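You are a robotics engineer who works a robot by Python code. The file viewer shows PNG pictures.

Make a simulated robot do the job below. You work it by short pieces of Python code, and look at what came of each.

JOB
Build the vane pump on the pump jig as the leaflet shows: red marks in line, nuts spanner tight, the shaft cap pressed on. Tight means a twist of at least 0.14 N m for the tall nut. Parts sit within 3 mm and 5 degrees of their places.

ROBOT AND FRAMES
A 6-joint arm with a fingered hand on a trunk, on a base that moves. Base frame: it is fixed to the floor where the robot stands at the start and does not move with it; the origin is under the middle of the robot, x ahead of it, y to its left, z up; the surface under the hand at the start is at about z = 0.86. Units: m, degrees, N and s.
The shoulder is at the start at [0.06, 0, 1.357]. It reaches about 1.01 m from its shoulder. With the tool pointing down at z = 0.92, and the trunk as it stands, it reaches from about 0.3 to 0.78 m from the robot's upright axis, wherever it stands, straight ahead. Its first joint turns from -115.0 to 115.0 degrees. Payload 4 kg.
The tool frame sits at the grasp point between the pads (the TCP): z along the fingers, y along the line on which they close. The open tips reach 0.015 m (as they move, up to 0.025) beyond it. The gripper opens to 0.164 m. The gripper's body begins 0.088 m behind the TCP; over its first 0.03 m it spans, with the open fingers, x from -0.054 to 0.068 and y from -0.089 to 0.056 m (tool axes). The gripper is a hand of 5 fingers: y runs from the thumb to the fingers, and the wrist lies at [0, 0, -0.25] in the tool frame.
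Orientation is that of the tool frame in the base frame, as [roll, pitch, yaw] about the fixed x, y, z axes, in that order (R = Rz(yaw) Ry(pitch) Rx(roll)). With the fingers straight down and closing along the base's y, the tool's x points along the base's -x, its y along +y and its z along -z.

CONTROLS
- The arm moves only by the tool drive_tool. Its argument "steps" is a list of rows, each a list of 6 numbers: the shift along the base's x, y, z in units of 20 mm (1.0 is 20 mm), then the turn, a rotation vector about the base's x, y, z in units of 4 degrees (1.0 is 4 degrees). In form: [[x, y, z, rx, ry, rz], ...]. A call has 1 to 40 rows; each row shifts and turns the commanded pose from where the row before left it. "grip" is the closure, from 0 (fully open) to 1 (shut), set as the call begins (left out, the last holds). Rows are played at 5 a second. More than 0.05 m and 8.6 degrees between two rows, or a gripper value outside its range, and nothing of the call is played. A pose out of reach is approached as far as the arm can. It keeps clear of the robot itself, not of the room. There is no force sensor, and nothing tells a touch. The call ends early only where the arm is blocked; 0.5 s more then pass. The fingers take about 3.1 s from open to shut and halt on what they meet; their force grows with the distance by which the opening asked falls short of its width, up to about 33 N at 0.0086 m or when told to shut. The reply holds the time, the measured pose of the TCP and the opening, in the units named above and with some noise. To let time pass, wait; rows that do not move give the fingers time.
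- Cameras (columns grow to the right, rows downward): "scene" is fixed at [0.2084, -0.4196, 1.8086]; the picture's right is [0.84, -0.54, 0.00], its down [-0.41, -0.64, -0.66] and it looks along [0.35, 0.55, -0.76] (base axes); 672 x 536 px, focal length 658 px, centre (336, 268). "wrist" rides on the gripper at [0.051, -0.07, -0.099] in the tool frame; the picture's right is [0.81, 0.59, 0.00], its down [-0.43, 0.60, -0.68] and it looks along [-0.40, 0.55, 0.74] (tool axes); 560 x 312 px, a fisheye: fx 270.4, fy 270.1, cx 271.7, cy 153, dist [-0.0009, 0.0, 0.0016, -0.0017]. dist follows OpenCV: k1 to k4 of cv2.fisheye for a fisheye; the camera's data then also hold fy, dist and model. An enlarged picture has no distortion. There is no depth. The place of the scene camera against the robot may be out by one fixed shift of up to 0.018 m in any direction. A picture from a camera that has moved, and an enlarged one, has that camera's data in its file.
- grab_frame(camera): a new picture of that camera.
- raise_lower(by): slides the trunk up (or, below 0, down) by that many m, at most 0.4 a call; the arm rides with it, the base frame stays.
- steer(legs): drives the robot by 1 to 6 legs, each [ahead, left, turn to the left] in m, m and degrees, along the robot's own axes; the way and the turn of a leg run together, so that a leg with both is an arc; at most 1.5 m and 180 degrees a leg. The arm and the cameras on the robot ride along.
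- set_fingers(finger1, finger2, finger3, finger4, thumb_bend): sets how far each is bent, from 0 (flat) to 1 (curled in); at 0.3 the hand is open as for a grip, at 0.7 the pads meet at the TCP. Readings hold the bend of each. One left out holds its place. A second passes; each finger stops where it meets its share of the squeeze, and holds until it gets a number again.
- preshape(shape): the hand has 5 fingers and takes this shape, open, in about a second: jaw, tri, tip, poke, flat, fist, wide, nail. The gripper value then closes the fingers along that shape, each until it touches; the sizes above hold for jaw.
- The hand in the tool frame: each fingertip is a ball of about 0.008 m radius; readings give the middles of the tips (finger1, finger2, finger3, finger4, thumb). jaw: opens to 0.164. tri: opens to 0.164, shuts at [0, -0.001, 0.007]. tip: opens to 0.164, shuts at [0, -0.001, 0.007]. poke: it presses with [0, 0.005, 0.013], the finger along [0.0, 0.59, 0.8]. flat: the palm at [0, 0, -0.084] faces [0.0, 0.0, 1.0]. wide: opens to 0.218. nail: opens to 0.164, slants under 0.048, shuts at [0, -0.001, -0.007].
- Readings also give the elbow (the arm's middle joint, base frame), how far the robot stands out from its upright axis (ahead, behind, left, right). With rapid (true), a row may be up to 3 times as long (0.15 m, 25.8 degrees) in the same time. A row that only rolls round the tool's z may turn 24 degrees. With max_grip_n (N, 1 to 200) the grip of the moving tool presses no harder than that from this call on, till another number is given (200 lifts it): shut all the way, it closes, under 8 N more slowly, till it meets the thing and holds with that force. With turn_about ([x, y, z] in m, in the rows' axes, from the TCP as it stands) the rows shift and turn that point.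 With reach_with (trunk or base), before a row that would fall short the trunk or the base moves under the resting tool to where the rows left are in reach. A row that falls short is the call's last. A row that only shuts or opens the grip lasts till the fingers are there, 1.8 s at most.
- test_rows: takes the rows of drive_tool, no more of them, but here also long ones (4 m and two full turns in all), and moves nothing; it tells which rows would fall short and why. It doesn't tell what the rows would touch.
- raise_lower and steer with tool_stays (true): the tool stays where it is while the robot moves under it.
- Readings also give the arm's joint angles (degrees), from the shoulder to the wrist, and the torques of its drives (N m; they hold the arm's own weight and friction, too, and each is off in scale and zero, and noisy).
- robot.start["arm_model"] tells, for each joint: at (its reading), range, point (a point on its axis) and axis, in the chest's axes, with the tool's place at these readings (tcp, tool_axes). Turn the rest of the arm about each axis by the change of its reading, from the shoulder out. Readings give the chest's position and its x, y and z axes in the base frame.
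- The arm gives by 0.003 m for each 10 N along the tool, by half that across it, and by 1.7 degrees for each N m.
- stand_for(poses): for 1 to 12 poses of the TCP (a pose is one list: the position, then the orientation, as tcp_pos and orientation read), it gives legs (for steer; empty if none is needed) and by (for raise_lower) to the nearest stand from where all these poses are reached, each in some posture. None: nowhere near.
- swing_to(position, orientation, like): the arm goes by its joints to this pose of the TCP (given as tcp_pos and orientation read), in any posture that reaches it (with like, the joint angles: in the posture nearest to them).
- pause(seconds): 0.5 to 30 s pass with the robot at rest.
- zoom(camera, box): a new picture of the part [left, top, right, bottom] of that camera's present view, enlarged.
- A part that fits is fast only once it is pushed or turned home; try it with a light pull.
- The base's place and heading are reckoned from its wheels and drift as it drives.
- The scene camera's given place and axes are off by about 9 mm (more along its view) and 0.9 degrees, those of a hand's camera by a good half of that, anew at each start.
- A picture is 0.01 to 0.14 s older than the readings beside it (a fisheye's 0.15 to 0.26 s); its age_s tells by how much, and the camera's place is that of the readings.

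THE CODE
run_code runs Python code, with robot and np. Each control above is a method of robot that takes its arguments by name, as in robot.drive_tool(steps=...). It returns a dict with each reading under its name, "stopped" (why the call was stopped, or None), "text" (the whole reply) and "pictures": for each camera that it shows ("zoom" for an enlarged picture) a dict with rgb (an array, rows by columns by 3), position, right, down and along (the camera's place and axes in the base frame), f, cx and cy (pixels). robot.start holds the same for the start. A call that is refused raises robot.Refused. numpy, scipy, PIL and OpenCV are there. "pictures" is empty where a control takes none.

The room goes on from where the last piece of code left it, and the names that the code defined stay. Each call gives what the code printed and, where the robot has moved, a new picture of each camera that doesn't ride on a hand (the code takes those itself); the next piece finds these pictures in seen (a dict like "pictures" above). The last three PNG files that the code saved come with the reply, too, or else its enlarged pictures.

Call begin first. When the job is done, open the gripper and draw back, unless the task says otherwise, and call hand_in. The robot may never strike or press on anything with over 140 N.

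Request:
begin()

```text
The code runs in /workdir/runs/start0.
time: 0.0
tcp_pos: [0.5005, -0.0904, 1.1713]
orientation: [-179.9, -0.1, -180.0]
finger_gap: 0.1641
shape: jaw
bend: [0.3, 0.3, 0.3, 0.3, 0.3]
fingertips: [[0.0845, -0.0282, 0.0076], [0.0524, 0.0735, 0.0074], [-0.0532, 0.0734, 0.0071], [-0.0848, -0.0279, 0.0065], [-0.0005, -0.0897, 0.0071]]
joint angles: [11.7, 16.6, 0.0, 119.1, 0.0, 44.2, -101.7]
joint torques: [0.5, -13.74, 0.38, -8.48, 0.31, -0.11, 0.25]
elbow: [0.1943, -0.0248, 1.6834]
trunk travel left (down, up): [-0.885, 0.105]
robot x, y, heading: [-0.0022, 0.0047, 0.1]
stands out: [0.597, 0.308, 0.308, 0.308]
chest position: [0.0017, 0.0007, 1.3569]
chest axes: [[1.0, 0.0, -0.0012], [0.0, 1.0, -0.0005], [0.0012, 0.0005, 1.0]]
at 0 s; pictures: scene
```

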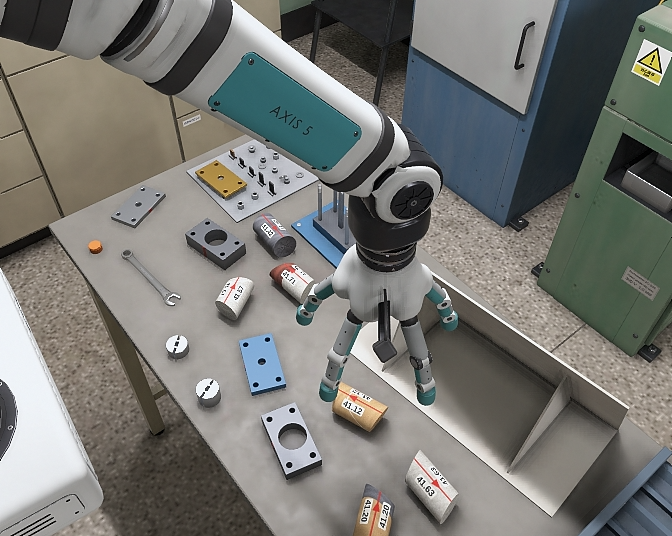

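```python
import json
print({k:(v if k!='pictures' else list(v)) for k,v in robot.start.items()})
from PIL import Image
w=robot.grab_frame(camera='wrist')
print(w['text'])
p=w['pictures']['wrist']
print({k:v for k,v in p.items() if k!='rgb'})
Image.fromarray(p['rgb']).save('w.png')
z=robot.zoom(camera='scene',box=[170,120,350,260])
Image.fromarray(z['pictures']['zoom']['rgb']).save('z1.png')
print({k:v for k,v in z['pictures']['zoom'].items() if k!='rgb'}, z['pictures']['zoom']['rgb'].shape)
```

```text
{'stopped': None, 'text': 'time: 0.0\ntcp_pos: [0.5005, -0.0904, 1.1713]\norientation: [-179.9, -0.1, -180.0]\nfinger_gap: 0.1641\nshape: jaw\nbend: [0.3, 0.3, 0.3, 0.3, 0.3]\nfingertips: [[0.0845, -0.0282, 0.0076], [0.0524, 0.0735, 0.0074], [-0.0532, 0.0734, 0.0071], [-0.0848, -0.0279, 0.0065], [-0.0005, -0.0897, 0.0071]]\njoint angles: [11.7, 16.6, 0.0, 119.1, 0.0, 44.2, -101.7]\njoint torques: [0.5, -13.74, 0.38, -8.48, 0.31, -0.11, 0.25]\nelbow: [0.1943, -0.0248, 1.6834]\ntrunk travel left (down, up): [-0.885, 0.105]\nrobot x, y, heading: [-0.0022, 0.0047, 0.1]\nstands out: [0.597, 0.308, 0.308, 0.308]\nchest position: [0.0017, 0.0007, 1.3569]\nchest axes: [[1.0, 0.0, -0.0012], [0.0, 1.0, -0.0005], [0.0012, 0.0005, 1.0]]', 'time': 0.0, 'tcp_pos': [0.5005, -0.0904, 1.1713], 'orientation': [-179.9, -0.1, -180.0], 'finger_gap': 0.1641, 'shape': 'jaw', 'bend': [0.3, 0.3, 0.3, 0.3, 0.3], 'fingertips': [[0.0845, -0.0282, 0.0076], [0.0524, 0.0735, 0.0074], [-0.0532, 0.0734, 0.0071], [-0.0848, -0.0279, 0.0065], [-0.0005, -0.0897, 0.0071]], 'joint angles': [11.7, 16.6, 0.0, 119.1, 0.0, 44.2, -101.7], 'joint torques': [0.5, -13.74, 0.38, -8.48, 0.31, -0.11, 0.25], 'elbow': [0.1943, -0.0248, 1.6834], 'trunk travel left (down, up)': [-0.885, 0.105], 'robot x, y, heading': [-0.0022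, 0.0047, 0.1], 'stands out': [0.597, 0.308, 0.308, 0.308], 'chest position': [0.0017, 0.0007, 1.3569], 'chest axes': [[1.0, 0.0, -0.0012], [0.0, 1.0, -0.0005], [0.0012, 0.0005, 1.0]], 'pictures': ['scene', 'wrist'], 'arm_model': {'at': [11.75, 16.63, 0.0, 119.12, -0.01, 44.25, -101.75], 'range': [[-112.0, 112.0], [-18.0, 155.0], [0.0, 0.0], [2.0, 147.0], [-164.0, 164.0], [-81.0, 81.0], [-172.0, 172.0]], 'point': [[0.0585, -0.0007, -0.0996], [0.0584, -0.0007, 0.0004], [0.0879, -0.007, 0.1018], [0.1934, -0.0291, 0.3274], [0.3092, -0.0531, 0.2621], [0.4972, -0.092, 0.0654], [0.4973, -0.092, -0.0046]], 'axis': [[0.0012, 0.0005, -1.0], [0.2036, 0.9791, 0.0008], [0.0, 0.0, 0.0], [0.2036, 0.9791, 0.0008], [0.684, -0.1417, -0.7156], [0.2035, 0.9791, 0.0007], [0.0012, 0.0005, -1.0]], 'slides': [False, False, False, False, False, False, False], 'tcp': [0.4975, -0.0919, -0.1847], 'tool_axes': [[-1.0, -0.0001, -0.0012], [-0.0001, 1.0, 0.0005], [0.0012, 0.0005, -1.0]]}}
taken
{'position': array([ 0.4485, -0.1596,  1.2696]), 'right': array([-0.8091,  0.5877,  0.002 ]), 'down': array([0.4342, 0.5952, 0.6761]), 'along': array([ 0.3962,  0.5479, -0.7368]), 'f': 270.4, 'cx': 271.7, 'cy': 153.0, 'fy': 270.1, 'dist': array([-0.0009,  0.    ,  0.0016, -0.0017]), 'model': 'fisheye', 'age_s': 0.228}
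{'position': array([ 0.2084, -0.4196,  1.8086]), 'right': array([ 0.8424, -0.5389,  0.    ]), 'down': array([-0.4072, -0.6365, -0.655 ]), 'along': array([ 0.353 ,  0.5518, -0.7556]), 'f': 2455.0, 'cx': 619.7, 'cy': 559.2, 'age_s': 0.023} (536, 672, 3)
at 0 s; pictures: w.png, z1.png
```

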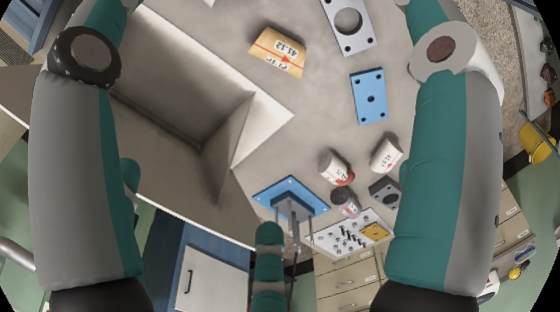

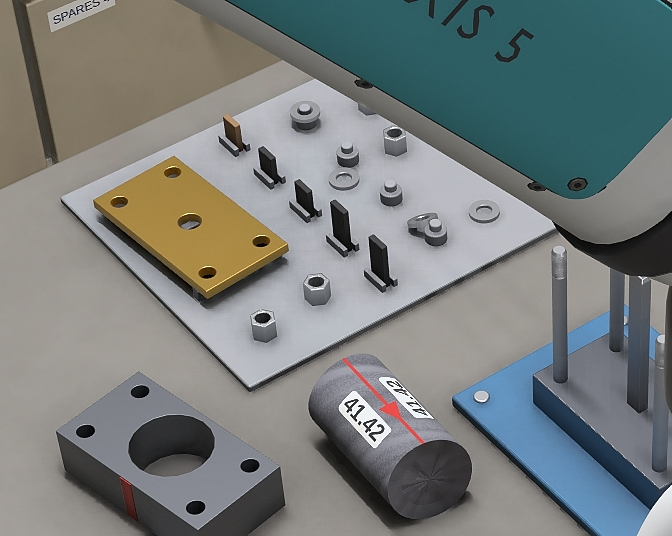

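```python
import cv2, time
from scipy.spatial.transform import Rotation as Rot
np.set_printoptions(precision=4,suppress=True,linewidth=160)
def ray(p,u,v):
    if p.get('model')=='fisheye':
        K=np.array([[p['f'],0,p['cx']],[0,p['fy'],p['cy']],[0,0,1.]])
        x,y=cv2.fisheye.undistortPoints(np.array([[[u,v]]],float),K,np.array(p['dist'],float))[0,0]
    else:
        x=(u-p['cx'])/p['f']; y=(v-p['cy'])/p.get('fy',p['f'])
    d=x*np.array(p['right'])+y*np.array(p['down'])+np.array(p['along'])
    return np.array(p['position']),d/np.linalg.norm(d)
def onz(p,u,v,z=0.86):
    o,d=ray(p,u,v); return o+d*(z-o[2])/d[2]
def proj(p,X):
    X=np.array(X,float)-p['position']
    c=np.array([X@p['right'],X@p['down'],X@p['along']])
    if p.get('model')=='fisheye':
        r=np.hypot(c[0],c[1]); th=np.arctan2(r,c[2]); k=p['dist']
        td=th*(1+k[0]*th**2+k[1]*th**4+k[2]*th**6+k[3]*th**8)
        return np.array([p['cx']+p['f']*td*c[0]/r,p['cy']+p['fy']*td*c[1]/r])
    return np.array([p['cx']+p['f']*c[0]/c[2],p['cy']+p['f']*c[1]/c[2]])
S0=robot.start['pictures']['scene']
for n,uv in dict(corner=(49,225),c2=(245,135),edge=(275,535),cap=(95,247),sp1=(127,254),sp2=(172,298),grey=(138,205),ring=(215,243),blue=(262,363),ring2=(292,438),rot1=(177,348),rot2=(208,393),jig=(335,245),tray=(250,178),goldp=(221,178),boxa=(352,355),boxb=(555,516)).items():
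    print(n,onz(S0,*uv))
```

```text
corner [0.2243 0.6832 0.86  ]
c2 [0.6937 0.7299 0.86  ]
edge [ 0.3101 -0.1008  0.86  ]
cap [0.2824 0.5741 0.86  ]
sp1 [0.3285 0.5226 0.86  ]
sp2 [0.3586 0.374  0.86  ]
grey [0.3978 0.6415 0.86  ]
ring [0.4855 0.4569 0.86  ]
blue [0.4308 0.1611 0.86  ]
ring2 [0.4047 0.0145 0.86  ]
rot1 [0.3217 0.2671 0.86  ]
rot2 [0.3287 0.1578 0.86  ]
jig [0.6822 0.3247 0.86  ]
tray [0.6337 0.5909 0.86  ]
goldp [0.5808 0.6247 0.86  ]
boxa [0.5684 0.0923 0.86  ]
boxb [ 0.6625 -0.2944  0.86  ]
at 0 s; pictures: none, as the robot has not moved
```

```python
last=robot.start
def RM(o): return Rot.from_euler('xyz',o,degrees=True).as_matrix()
def EU(R): return Rot.from_matrix(R).as_euler('xyz',degrees=True)
def show(r):
    print('t',r['time'],'p',r['tcp_pos'],'o',r['orientation'],'gap',r['finger_gap'],'stop',r['stopped'],'J',r['joint angles'])
r=robot.drive_tool(steps=[[-0.5,-1.1,0.1,0,0,-0.5]]*15)
print(r['text']); print(list(r['pictures']))
```

```text
time: 4.2
tcp_pos: [0.3496, -0.421, 1.2036]
orientation: [179.9, 0.1, 149.9]
finger_gap: 0.1641
shape: jaw
bend: [0.3, 0.3, 0.3, 0.3, 0.3]
fingertips: [[0.0845, -0.0282, 0.0076], [0.0524, 0.0735, 0.0074], [-0.0532, 0.0734, 0.0071], [-0.0848, -0.0279, 0.0065], [-0.0005, -0.0897, 0.0071]]
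joint angles: [55.5, 21.8, 0.0, 106.1, 0.1, 52.0, -115.5]
joint torques: [0.5, -16.12, 0.35, -9.1, 0.3, -0.08, 0.25]
elbow: [0.1528, -0.1391, 1.6695]
joints allow a turn about the tool's z of: [280.0, -50.0]
trunk travel left (down, up): [-0.885, 0.105]
robot x, y, heading: [-0.0022, 0.0047, 0.1]
stands out: [0.444, 0.308, 0.308, 0.511]
chest position: [0.0016, -0.0014, 1.3572]
chest axes: [[1.0, 0.0, -0.0006], [0.0, 1.0, 0.0006], [0.0006, -0.0006, 1.0]]
[]
at 4 s; pictures: scene
```

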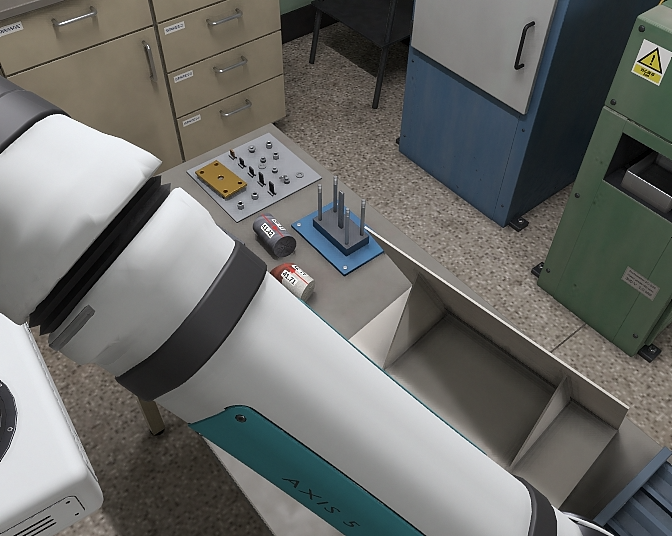

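```python
def zs(box,name,cam='scene'):
    z=robot.zoom(camera=cam,box=box)['pictures']['zoom']
    Image.fromarray(z['rgb']).save(name); return z
def wp(name='w.png',sc=2):
    p=robot.grab_frame(camera='wrist')['pictures']['wrist']
    Image.fromarray(p['rgb']).resize((560*sc,312*sc),Image.LANCZOS).save(name); return p
zjig=zs([280,165,420,285],'z1.png')
ztray=zs([185,125,325,235],'z2.png')
p=wp()
```

```text
at 4 s; pictures: z1.png, z2.png, w.png
```

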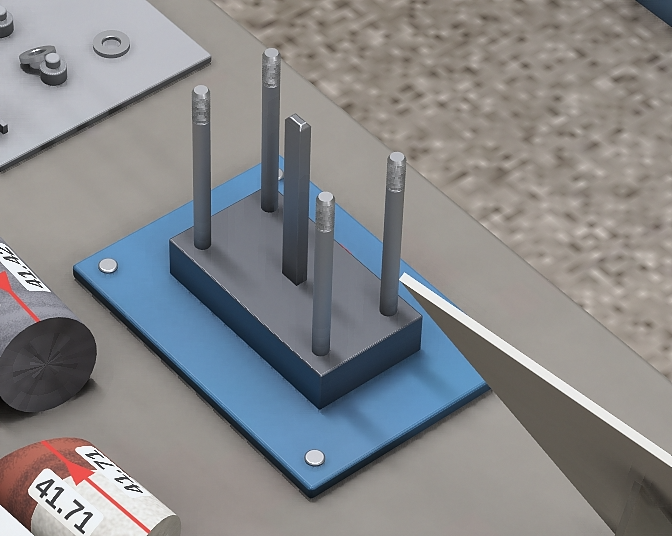

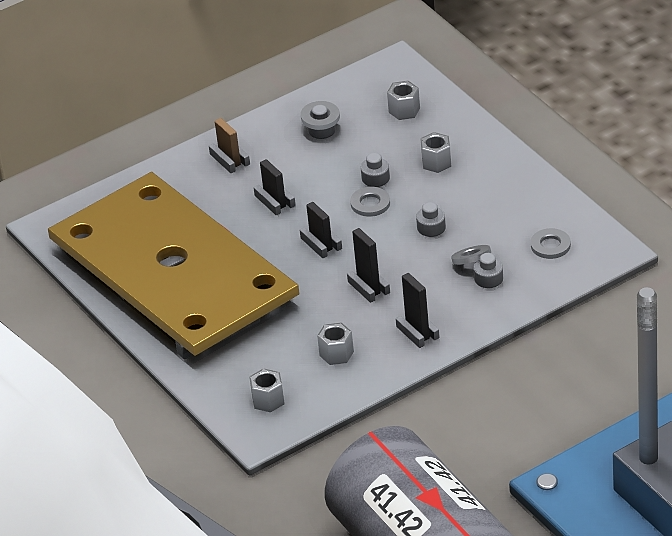

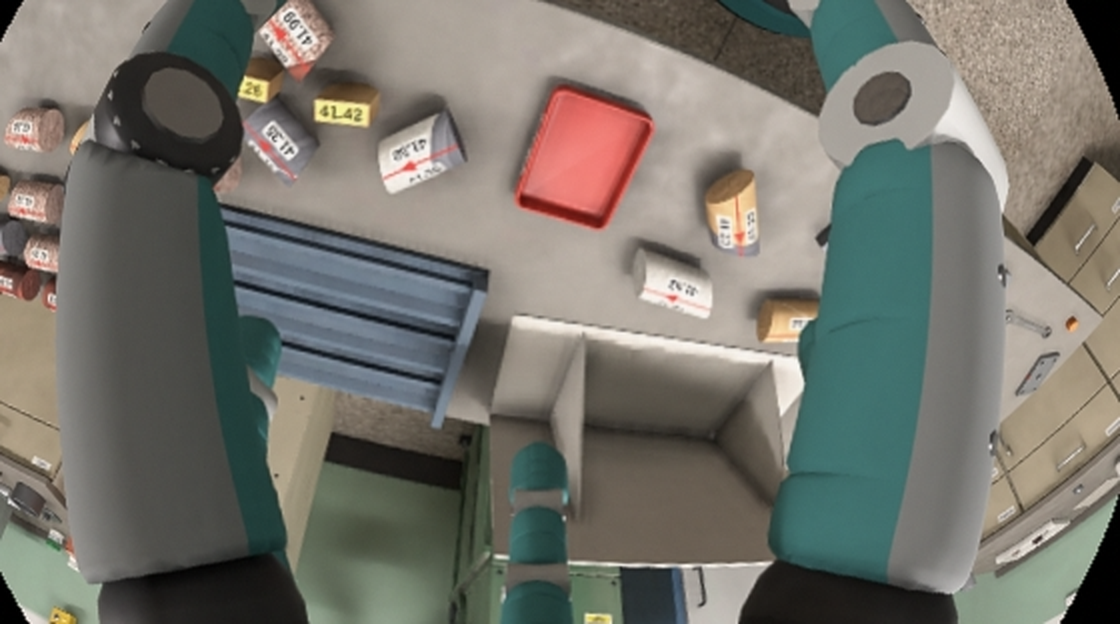

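```python
def tri(obs):
    A=np.zeros((3,3));b=np.zeros(3);rs=[]
    for p,u,v in obs:
        o,d=ray(p,u,v);M=np.eye(3)-np.outer(d,d);A+=M;b+=M@o;rs.append((o,M))
    X=np.linalg.solve(A,b)
    return X,[round(float(np.linalg.norm(M@(X-o))),4) for o,M in rs]
print(tri([(S0,629,408),(p,245,280)]))
print(tri([(S0,555,516),(p,256,158)]))
print(tri([(S0,618,432),(p,246,207)]))
W0=robot.start['pictures']['wrist']
print(tri([(S0,365,226),(W0,257,228)]))
print(tri([(S0,352,355),(W0,293,116)]))
Image.fromarray(W0['rgb']).resize((1120,624),Image.LANCZOS).save('w0.png')
z=zs([340,200,672,536],'z1.png')
```

```text
(array([ 0.6973, -0.3003,  1.1339]), [0.0144, 0.0144])
(array([ 0.6683, -0.3049,  0.8583]), [0.0118, 0.0118])
(array([ 0.8367, -0.2662,  0.8732]), [0.0123, 0.0123])
(array([0.6871, 0.1802, 1.0225]), [0.0328, 0.0328])
(array([0.6086, 0.1467, 0.7666]), [0.0053, 0.0053])
at 4 s; pictures: w0.png, z1.png
```

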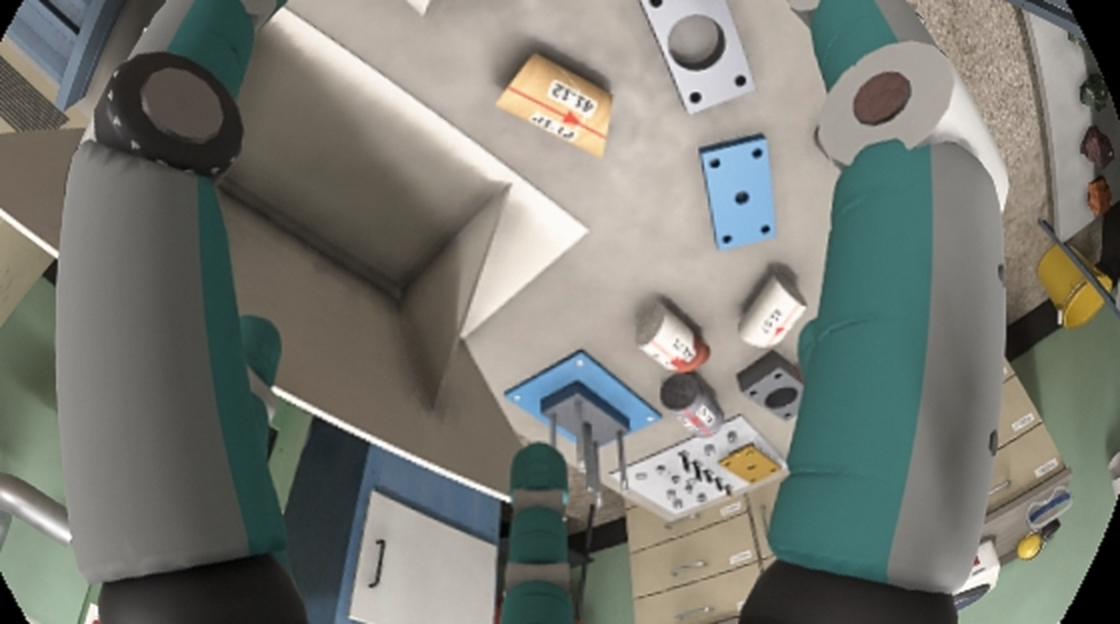

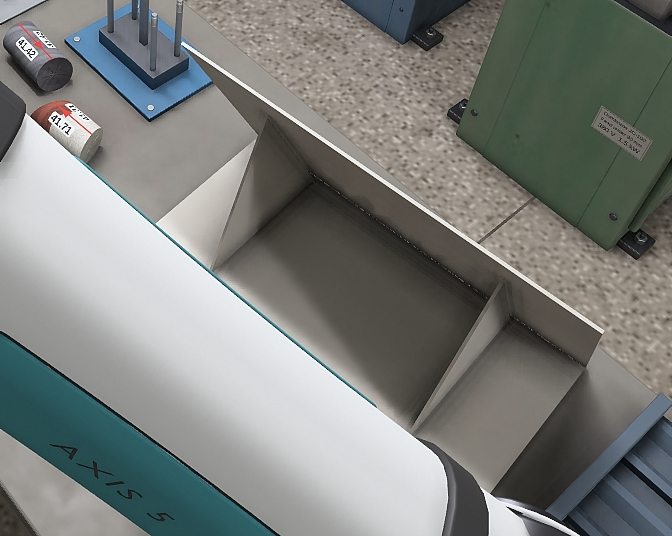

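```python
ST={'r':r}
def cur():
    r=ST['r']; return np.array(r['tcp_pos'],float),RM(r['orientation'])
def Rd(yaw,tilt=None):
    R=RM([180,0,yaw])
    if tilt is not None: R=Rot.from_rotvec(np.radians(tilt)).as_matrix()@R
    return R
def mkrows(dp,rv,v=0.03,w=7.0):
    dp=np.array(dp,float);rv=np.array(rv,float)
    n=int(max(1,np.ceil(np.linalg.norm(dp)/v-1e-9),np.ceil(np.linalg.norm(rv)/w-1e-9)))
    return [list(dp/n/0.02)+list(rv/n/4)]*n
def play(rows,**kw):
    r=None
    for i in range(0,len(rows),40):
        r=robot.drive_tool(steps=[[float(x) for x in q] for q in rows[i:i+40]],**kw); ST['r']=r
        if r['stopped']: print('STOPPED',r['stopped']); break
    return r
def rowsto(pos,R=None,v=0.03,w=7.0):
    p0,R0=cur()
    rv=np.zeros(3) if R is None else np.degrees(Rot.from_matrix(R@R0.T).as_rotvec())
    return mkrows(np.array(pos)-p0,rv,v,w)
def go(pos,R=None,v=0.03,w=7.0,q=False,**kw):
    r=play(rowsto(pos,R,v,w),**kw)
    if not q: show(r)
    return r
r=go([0.45,-0.2,1.25],Rd(50))
r=go([0.55,-0.05,1.25],Rd(-40))
for tgt,tl in [([0.82,-0.03,1.17],0),([0.86,-0.03,1.17],-10),([0.9,-0.02,1.17],-20)]:
    t=robot.test_rows(steps=[[float(x) for x in q] for q in rowsto(tgt,Rd(-40,[0,tl,0]))])
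    print(t['text'])
```

```text
t 8.3 p [0.4475, -0.2011, 1.2494] o [-179.9, 0.0, 50.1] gap 0.1641 stop None J [27.5, 7.5, 0.0, 118.0, 0.2, 54.5, 12.3]
t 11.5 p [0.5523, -0.0493, 1.2496] o [179.6, 0.1, -39.8] gap 0.1641 stop None J [5.8, 15.8, 0.0, 107.1, -0.2, 57.3, 124.1]
would fall short: row 10 (row 10: joint 5 at its end (1 is at the shoulder); short by 0.007 m and 0.0 degrees; the last pose is in reach with the trunk moved by 0.05 m; with reach_with the robot looks for a place from which the rows are in reach)
fingertips at the last pose, as now bent (base frame): [[0.903, -0.064, 1.162], [0.813, -0.121, 1.161], [0.733, -0.053, 1.161], [0.773, 0.045, 1.161], [0.878, 0.038, 1.162]]
every row is in reach
fingertips at the last pose, as now bent (base frame): [[0.943, -0.064, 1.177], [0.855, -0.12, 1.161], [0.775, -0.052, 1.146], [0.815, 0.046, 1.154], [0.918, 0.039, 1.173]]
every row is in reach
fingertips at the last pose, as now bent (base frame): [[0.98, -0.055, 1.191], [0.896, -0.111, 1.16], [0.82, -0.043, 1.132], [0.858, 0.055, 1.146], [0.957, 0.048, 1.183]]
at 11 s; pictures: scene
```

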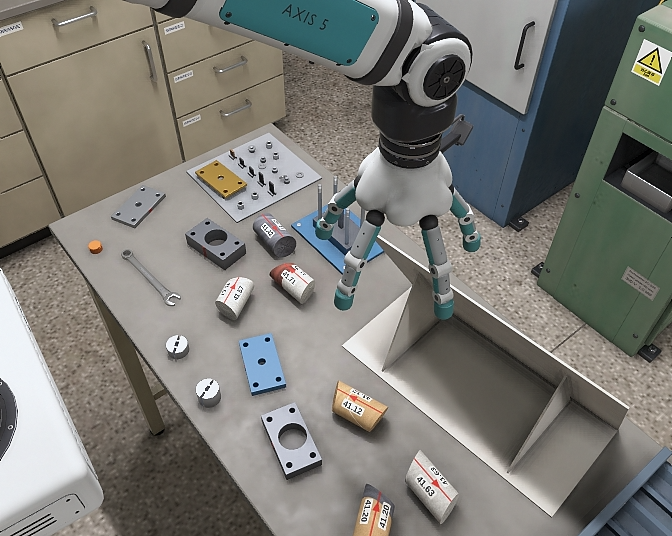

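```python
S1=seen['scene']
zA=zs([80,175,220,315],'zA.png'); zB=zs([150,320,340,490],'zB.png'); zC=zs([170,200,330,330],'zC.png')
r=go([0.86,-0.03,1.24],Rd(-40,[0,-10,0]))
time.sleep(0.3)
p=wp()
```

```text
t 14.3 p [0.856, -0.0313, 1.2406] o [-173.3, -8.1, -40.8] gap 0.1641 stop None J [2.4, 69.8, 0.0, 19.4, 0.4, 80.3, 127.8]
at 14 s; pictures: scene, zB.png, zC.png, w.png
```

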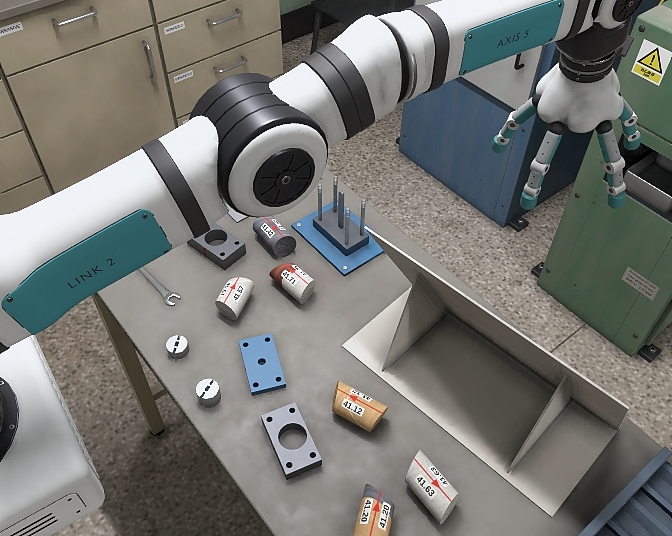

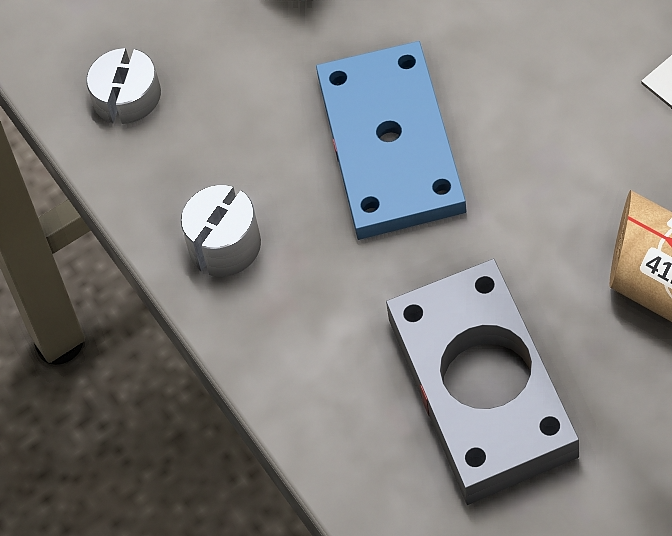

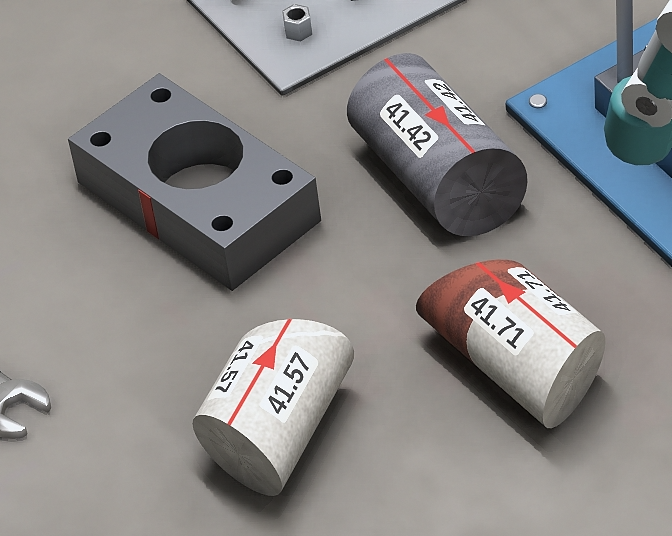

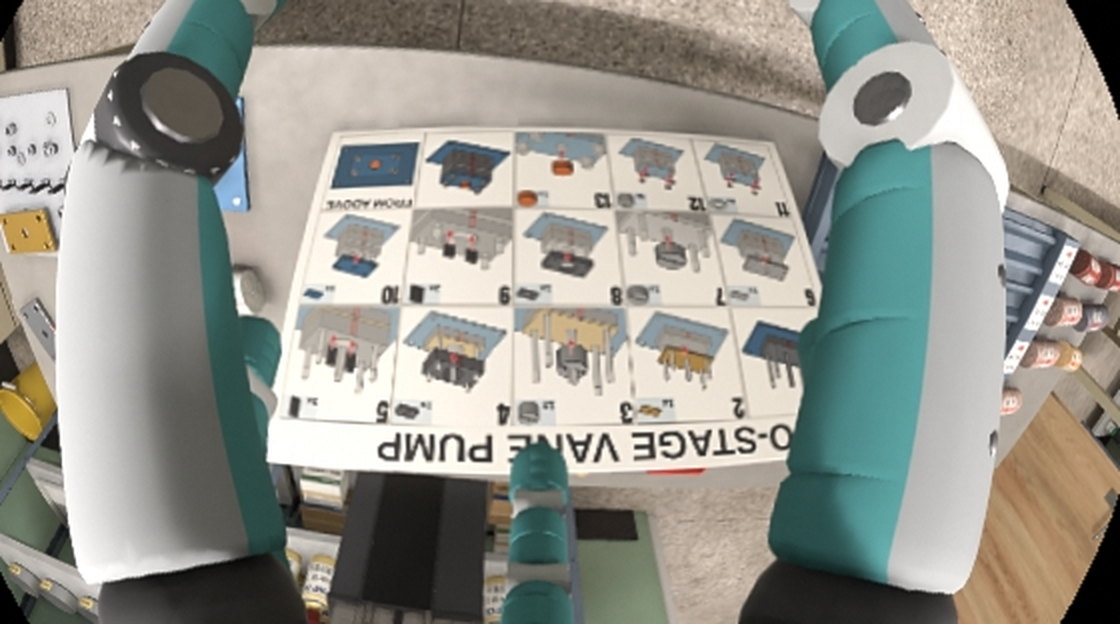

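```python
def zw(box,name,rot=180,sc=2):
    z=robot.zoom(camera='wrist',box=box)['pictures']['zoom']
    im=Image.fromarray(z['rgb']).rotate(rot,expand=True)
    im=im.resize((int(im.width*sc),int(im.height*sc)),Image.LANCZOS); im.save(name); return z
z=zw([300,145,420,220],'l1.png'); print(z['rgb'].shape,{k:v for k,v in z.items() if k!='rgb'})
z=zw([195,145,315,220],'l2.png')
z=zw([130,145,250,220],'l3.png')
```

```text
(560, 560, 3) {'position': array([ 0.9206, -0.0088,  1.3519]), 'right': array([ 0.2331, -0.9715,  0.0433]), 'down': array([-0.826 , -0.1743,  0.5361]), 'along': array([-0.5133, -0.1607, -0.8431]), 'f': 1075.5, 'cx': -113.4, 'cy': 145.2, 'age_s': 0.227}
at 14 s; pictures: l1.png, l2.png, l3.png
```

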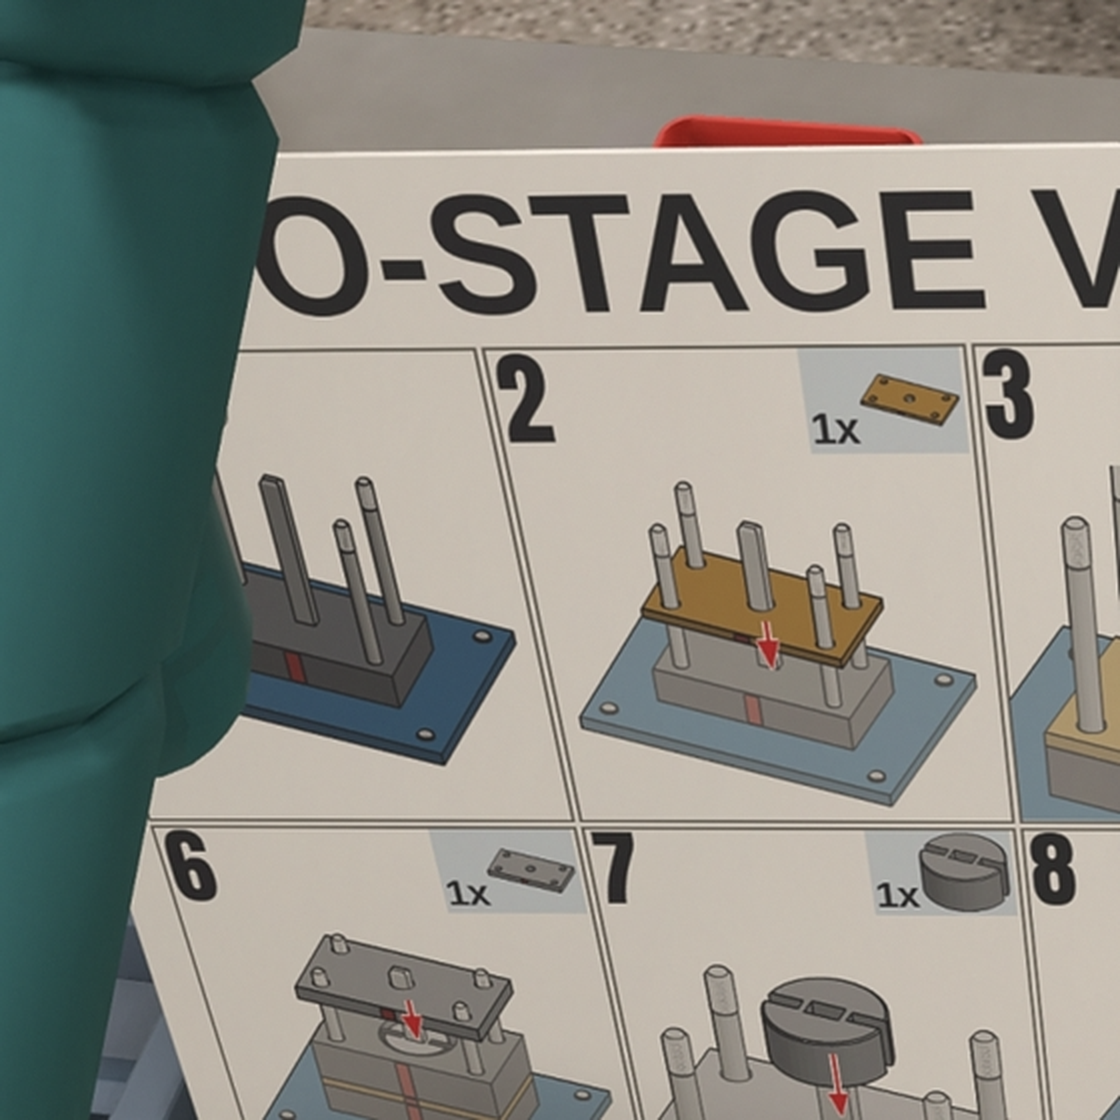

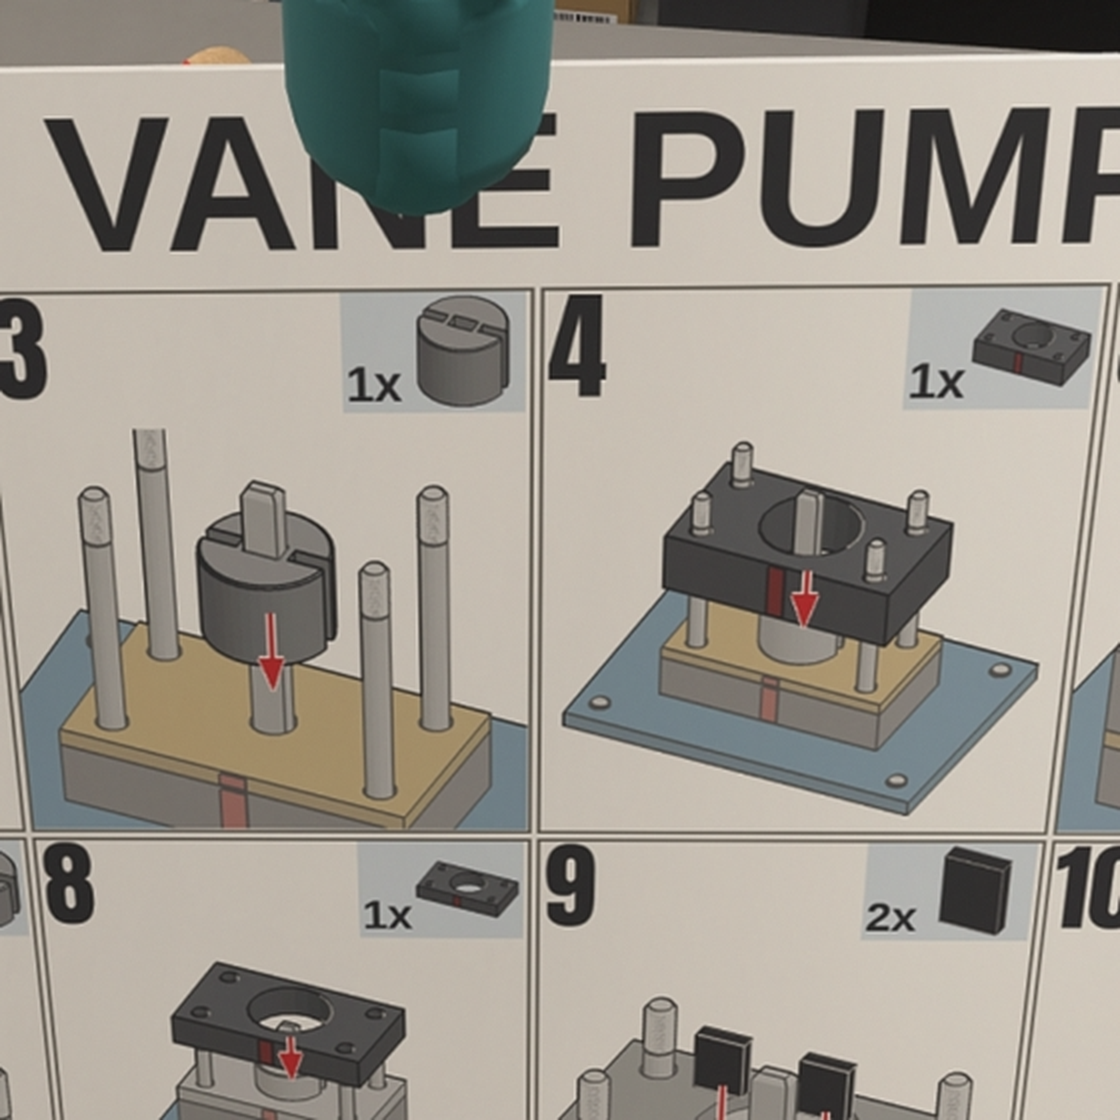

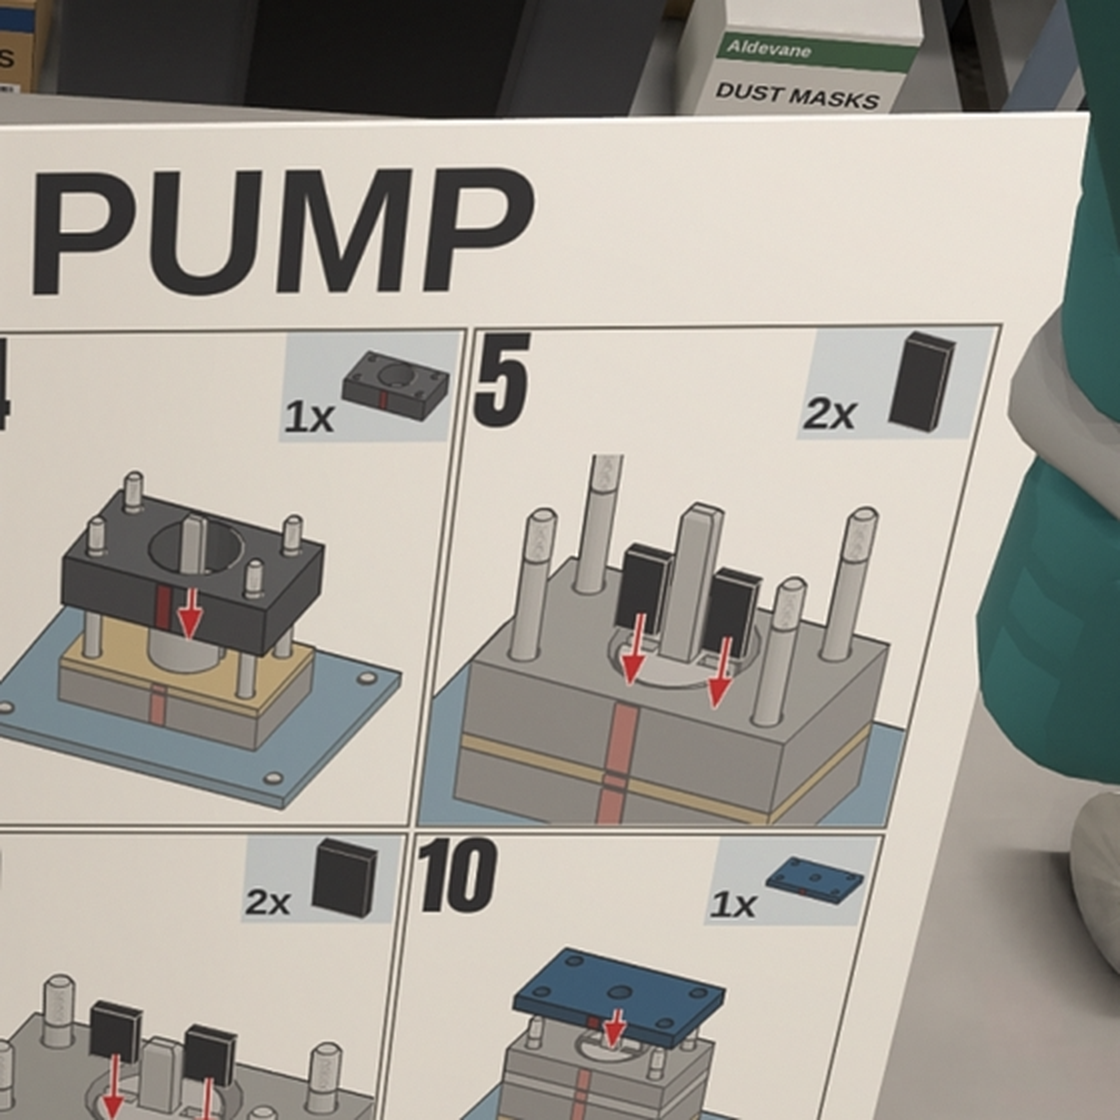

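```python
z=zw([305,60,415,160],'l1.png')
z=zw([205,60,315,160],'l2.png')
z=zw([135,60,245,160],'l3.png')
```

```text
at 14 s; pictures: l1.png, l2.png, l3.png
```

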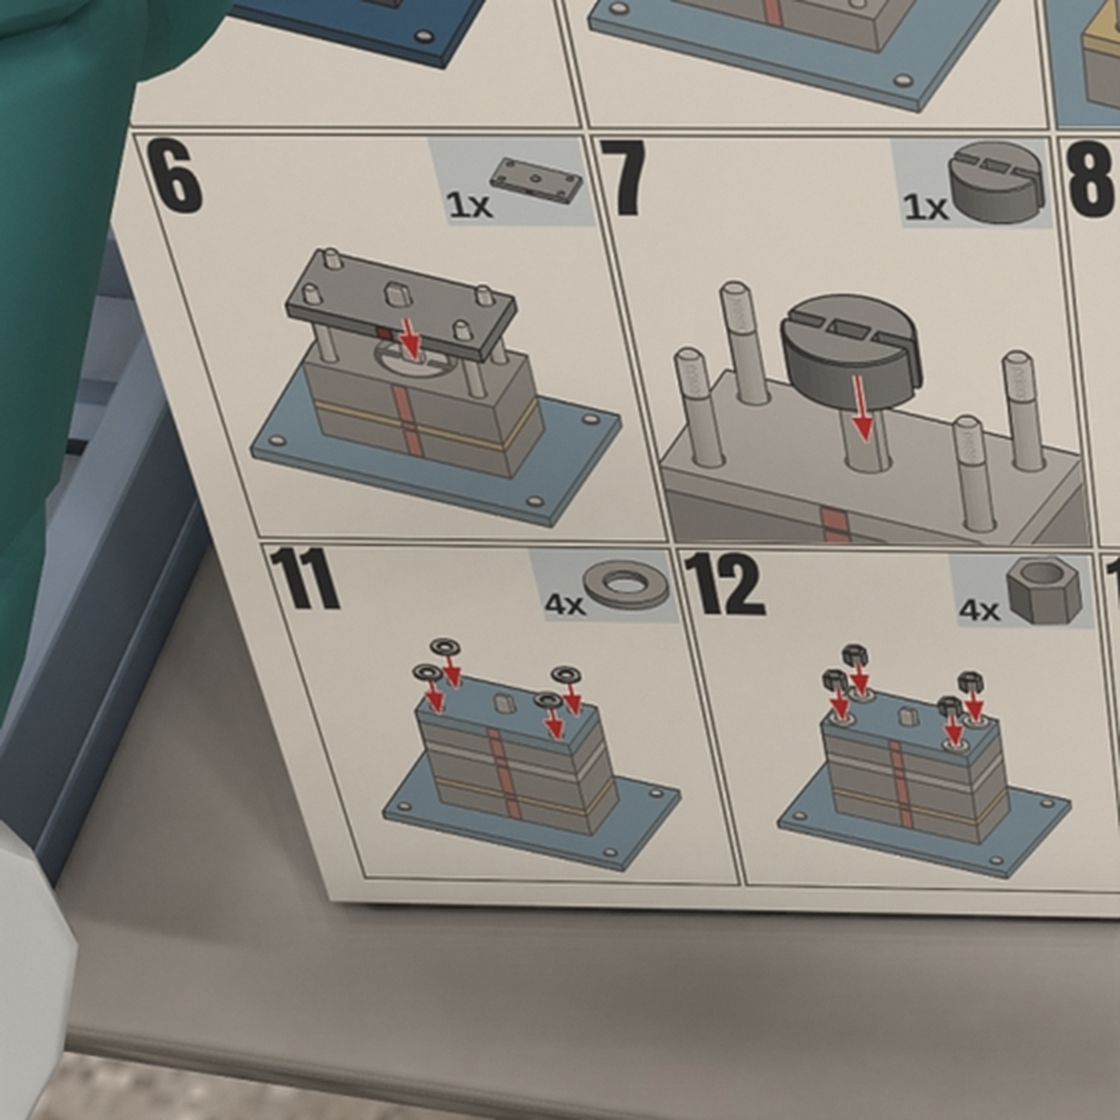

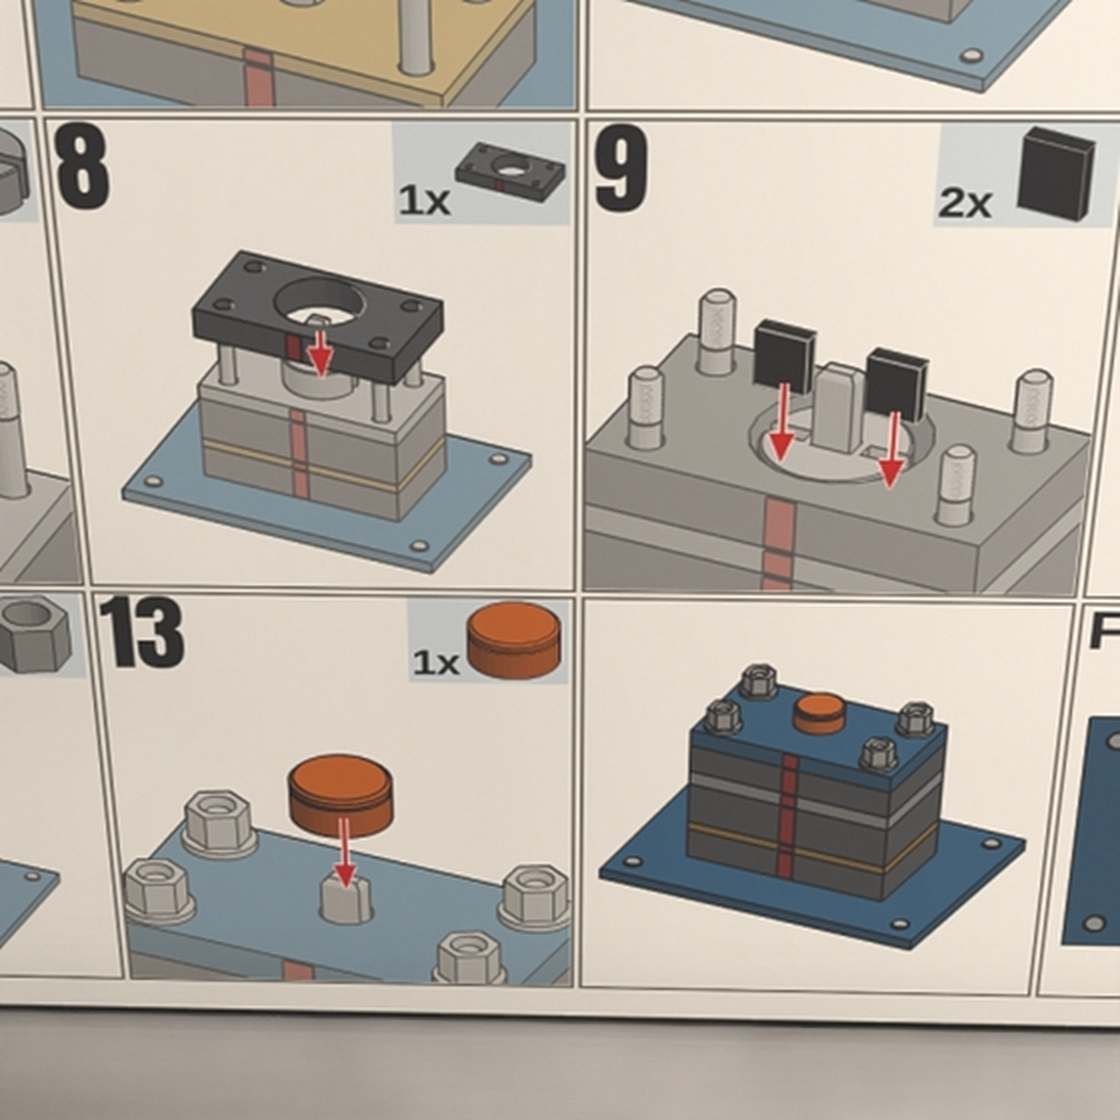

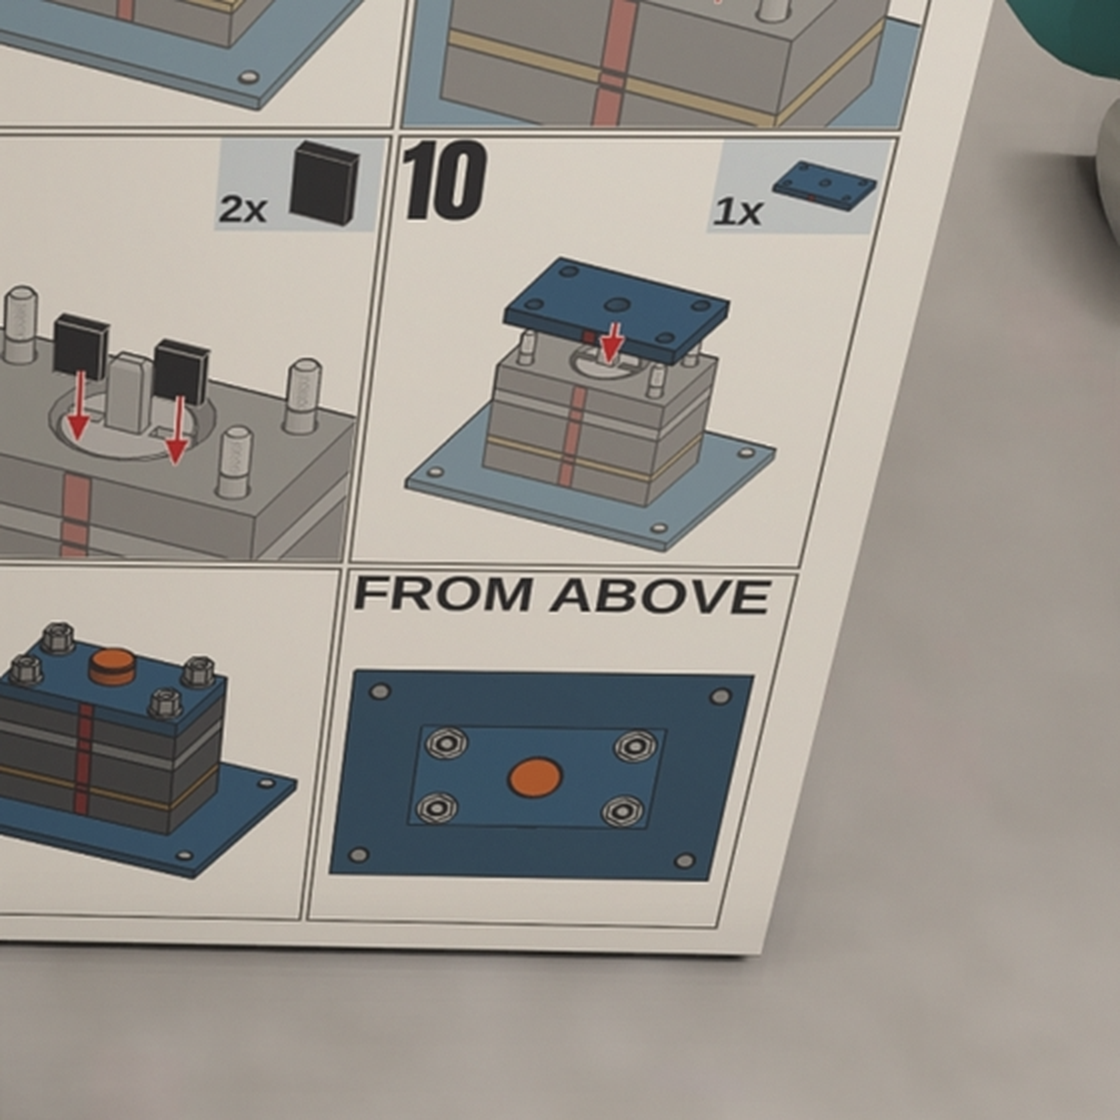

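```python
r=go([0.55,-0.03,1.25],Rd(-40))
r=go([0.5,0.0,1.22],Rd(50))
r=robot.steer(legs=[[0,0.33,0]]); ST['r']=r
print(r['text'])
```

```text
t 17.3 p [0.5484, -0.0294, 1.2476] o [-179.6, 0.0, -39.8] gap 0.1641 stop None J [3.8, 14.9, 0.0, 108.5, 0.5, 56.3, 125.8]
t 20.3 p [0.5024, 0.0009, 1.2191] o [179.9, 0.4, 50.1] gap 0.1641 stop None J [-0.1, 10.8, 0.0, 118.5, -0.4, 50.8, 40.2]
time: 23.0
tcp_pos: [0.5016, 0.335, 1.2206]
orientation: [179.9, 0.4, 50.0]
finger_gap: 0.1641
shape: jaw
bend: [0.3, 0.3, 0.3, 0.3, 0.3]
fingertips: [[0.0845, -0.0282, 0.0076], [0.0524, 0.0735, 0.0074], [-0.0532, 0.0734, 0.0071], [-0.0848, -0.0279, 0.0065], [-0.0005, -0.0897, 0.0071]]
joint angles: [-0.2, 10.8, 0.0, 118.5, -0.4, 50.8, 40.4]
joint torques: [0.8, -12.06, 0.34, -9.3, 0.43, -0.09, 0.23]
elbow: [0.1648, 0.3334, 1.699]
trunk travel left (down, up): [-0.885, 0.105]
robot x, y, heading: [-0.0021, 0.3359, -0.1]
stands out: [0.602, 0.308, 0.308, 0.308]
chest position: [0.002, 0.3349, 1.3572]
chest axes: [[1.0, -0.0003, -0.0011], [0.0003, 1.0, -0.0012], [0.0011, 0.0012, 1.0]]
at 23 s; pictures: scene
```

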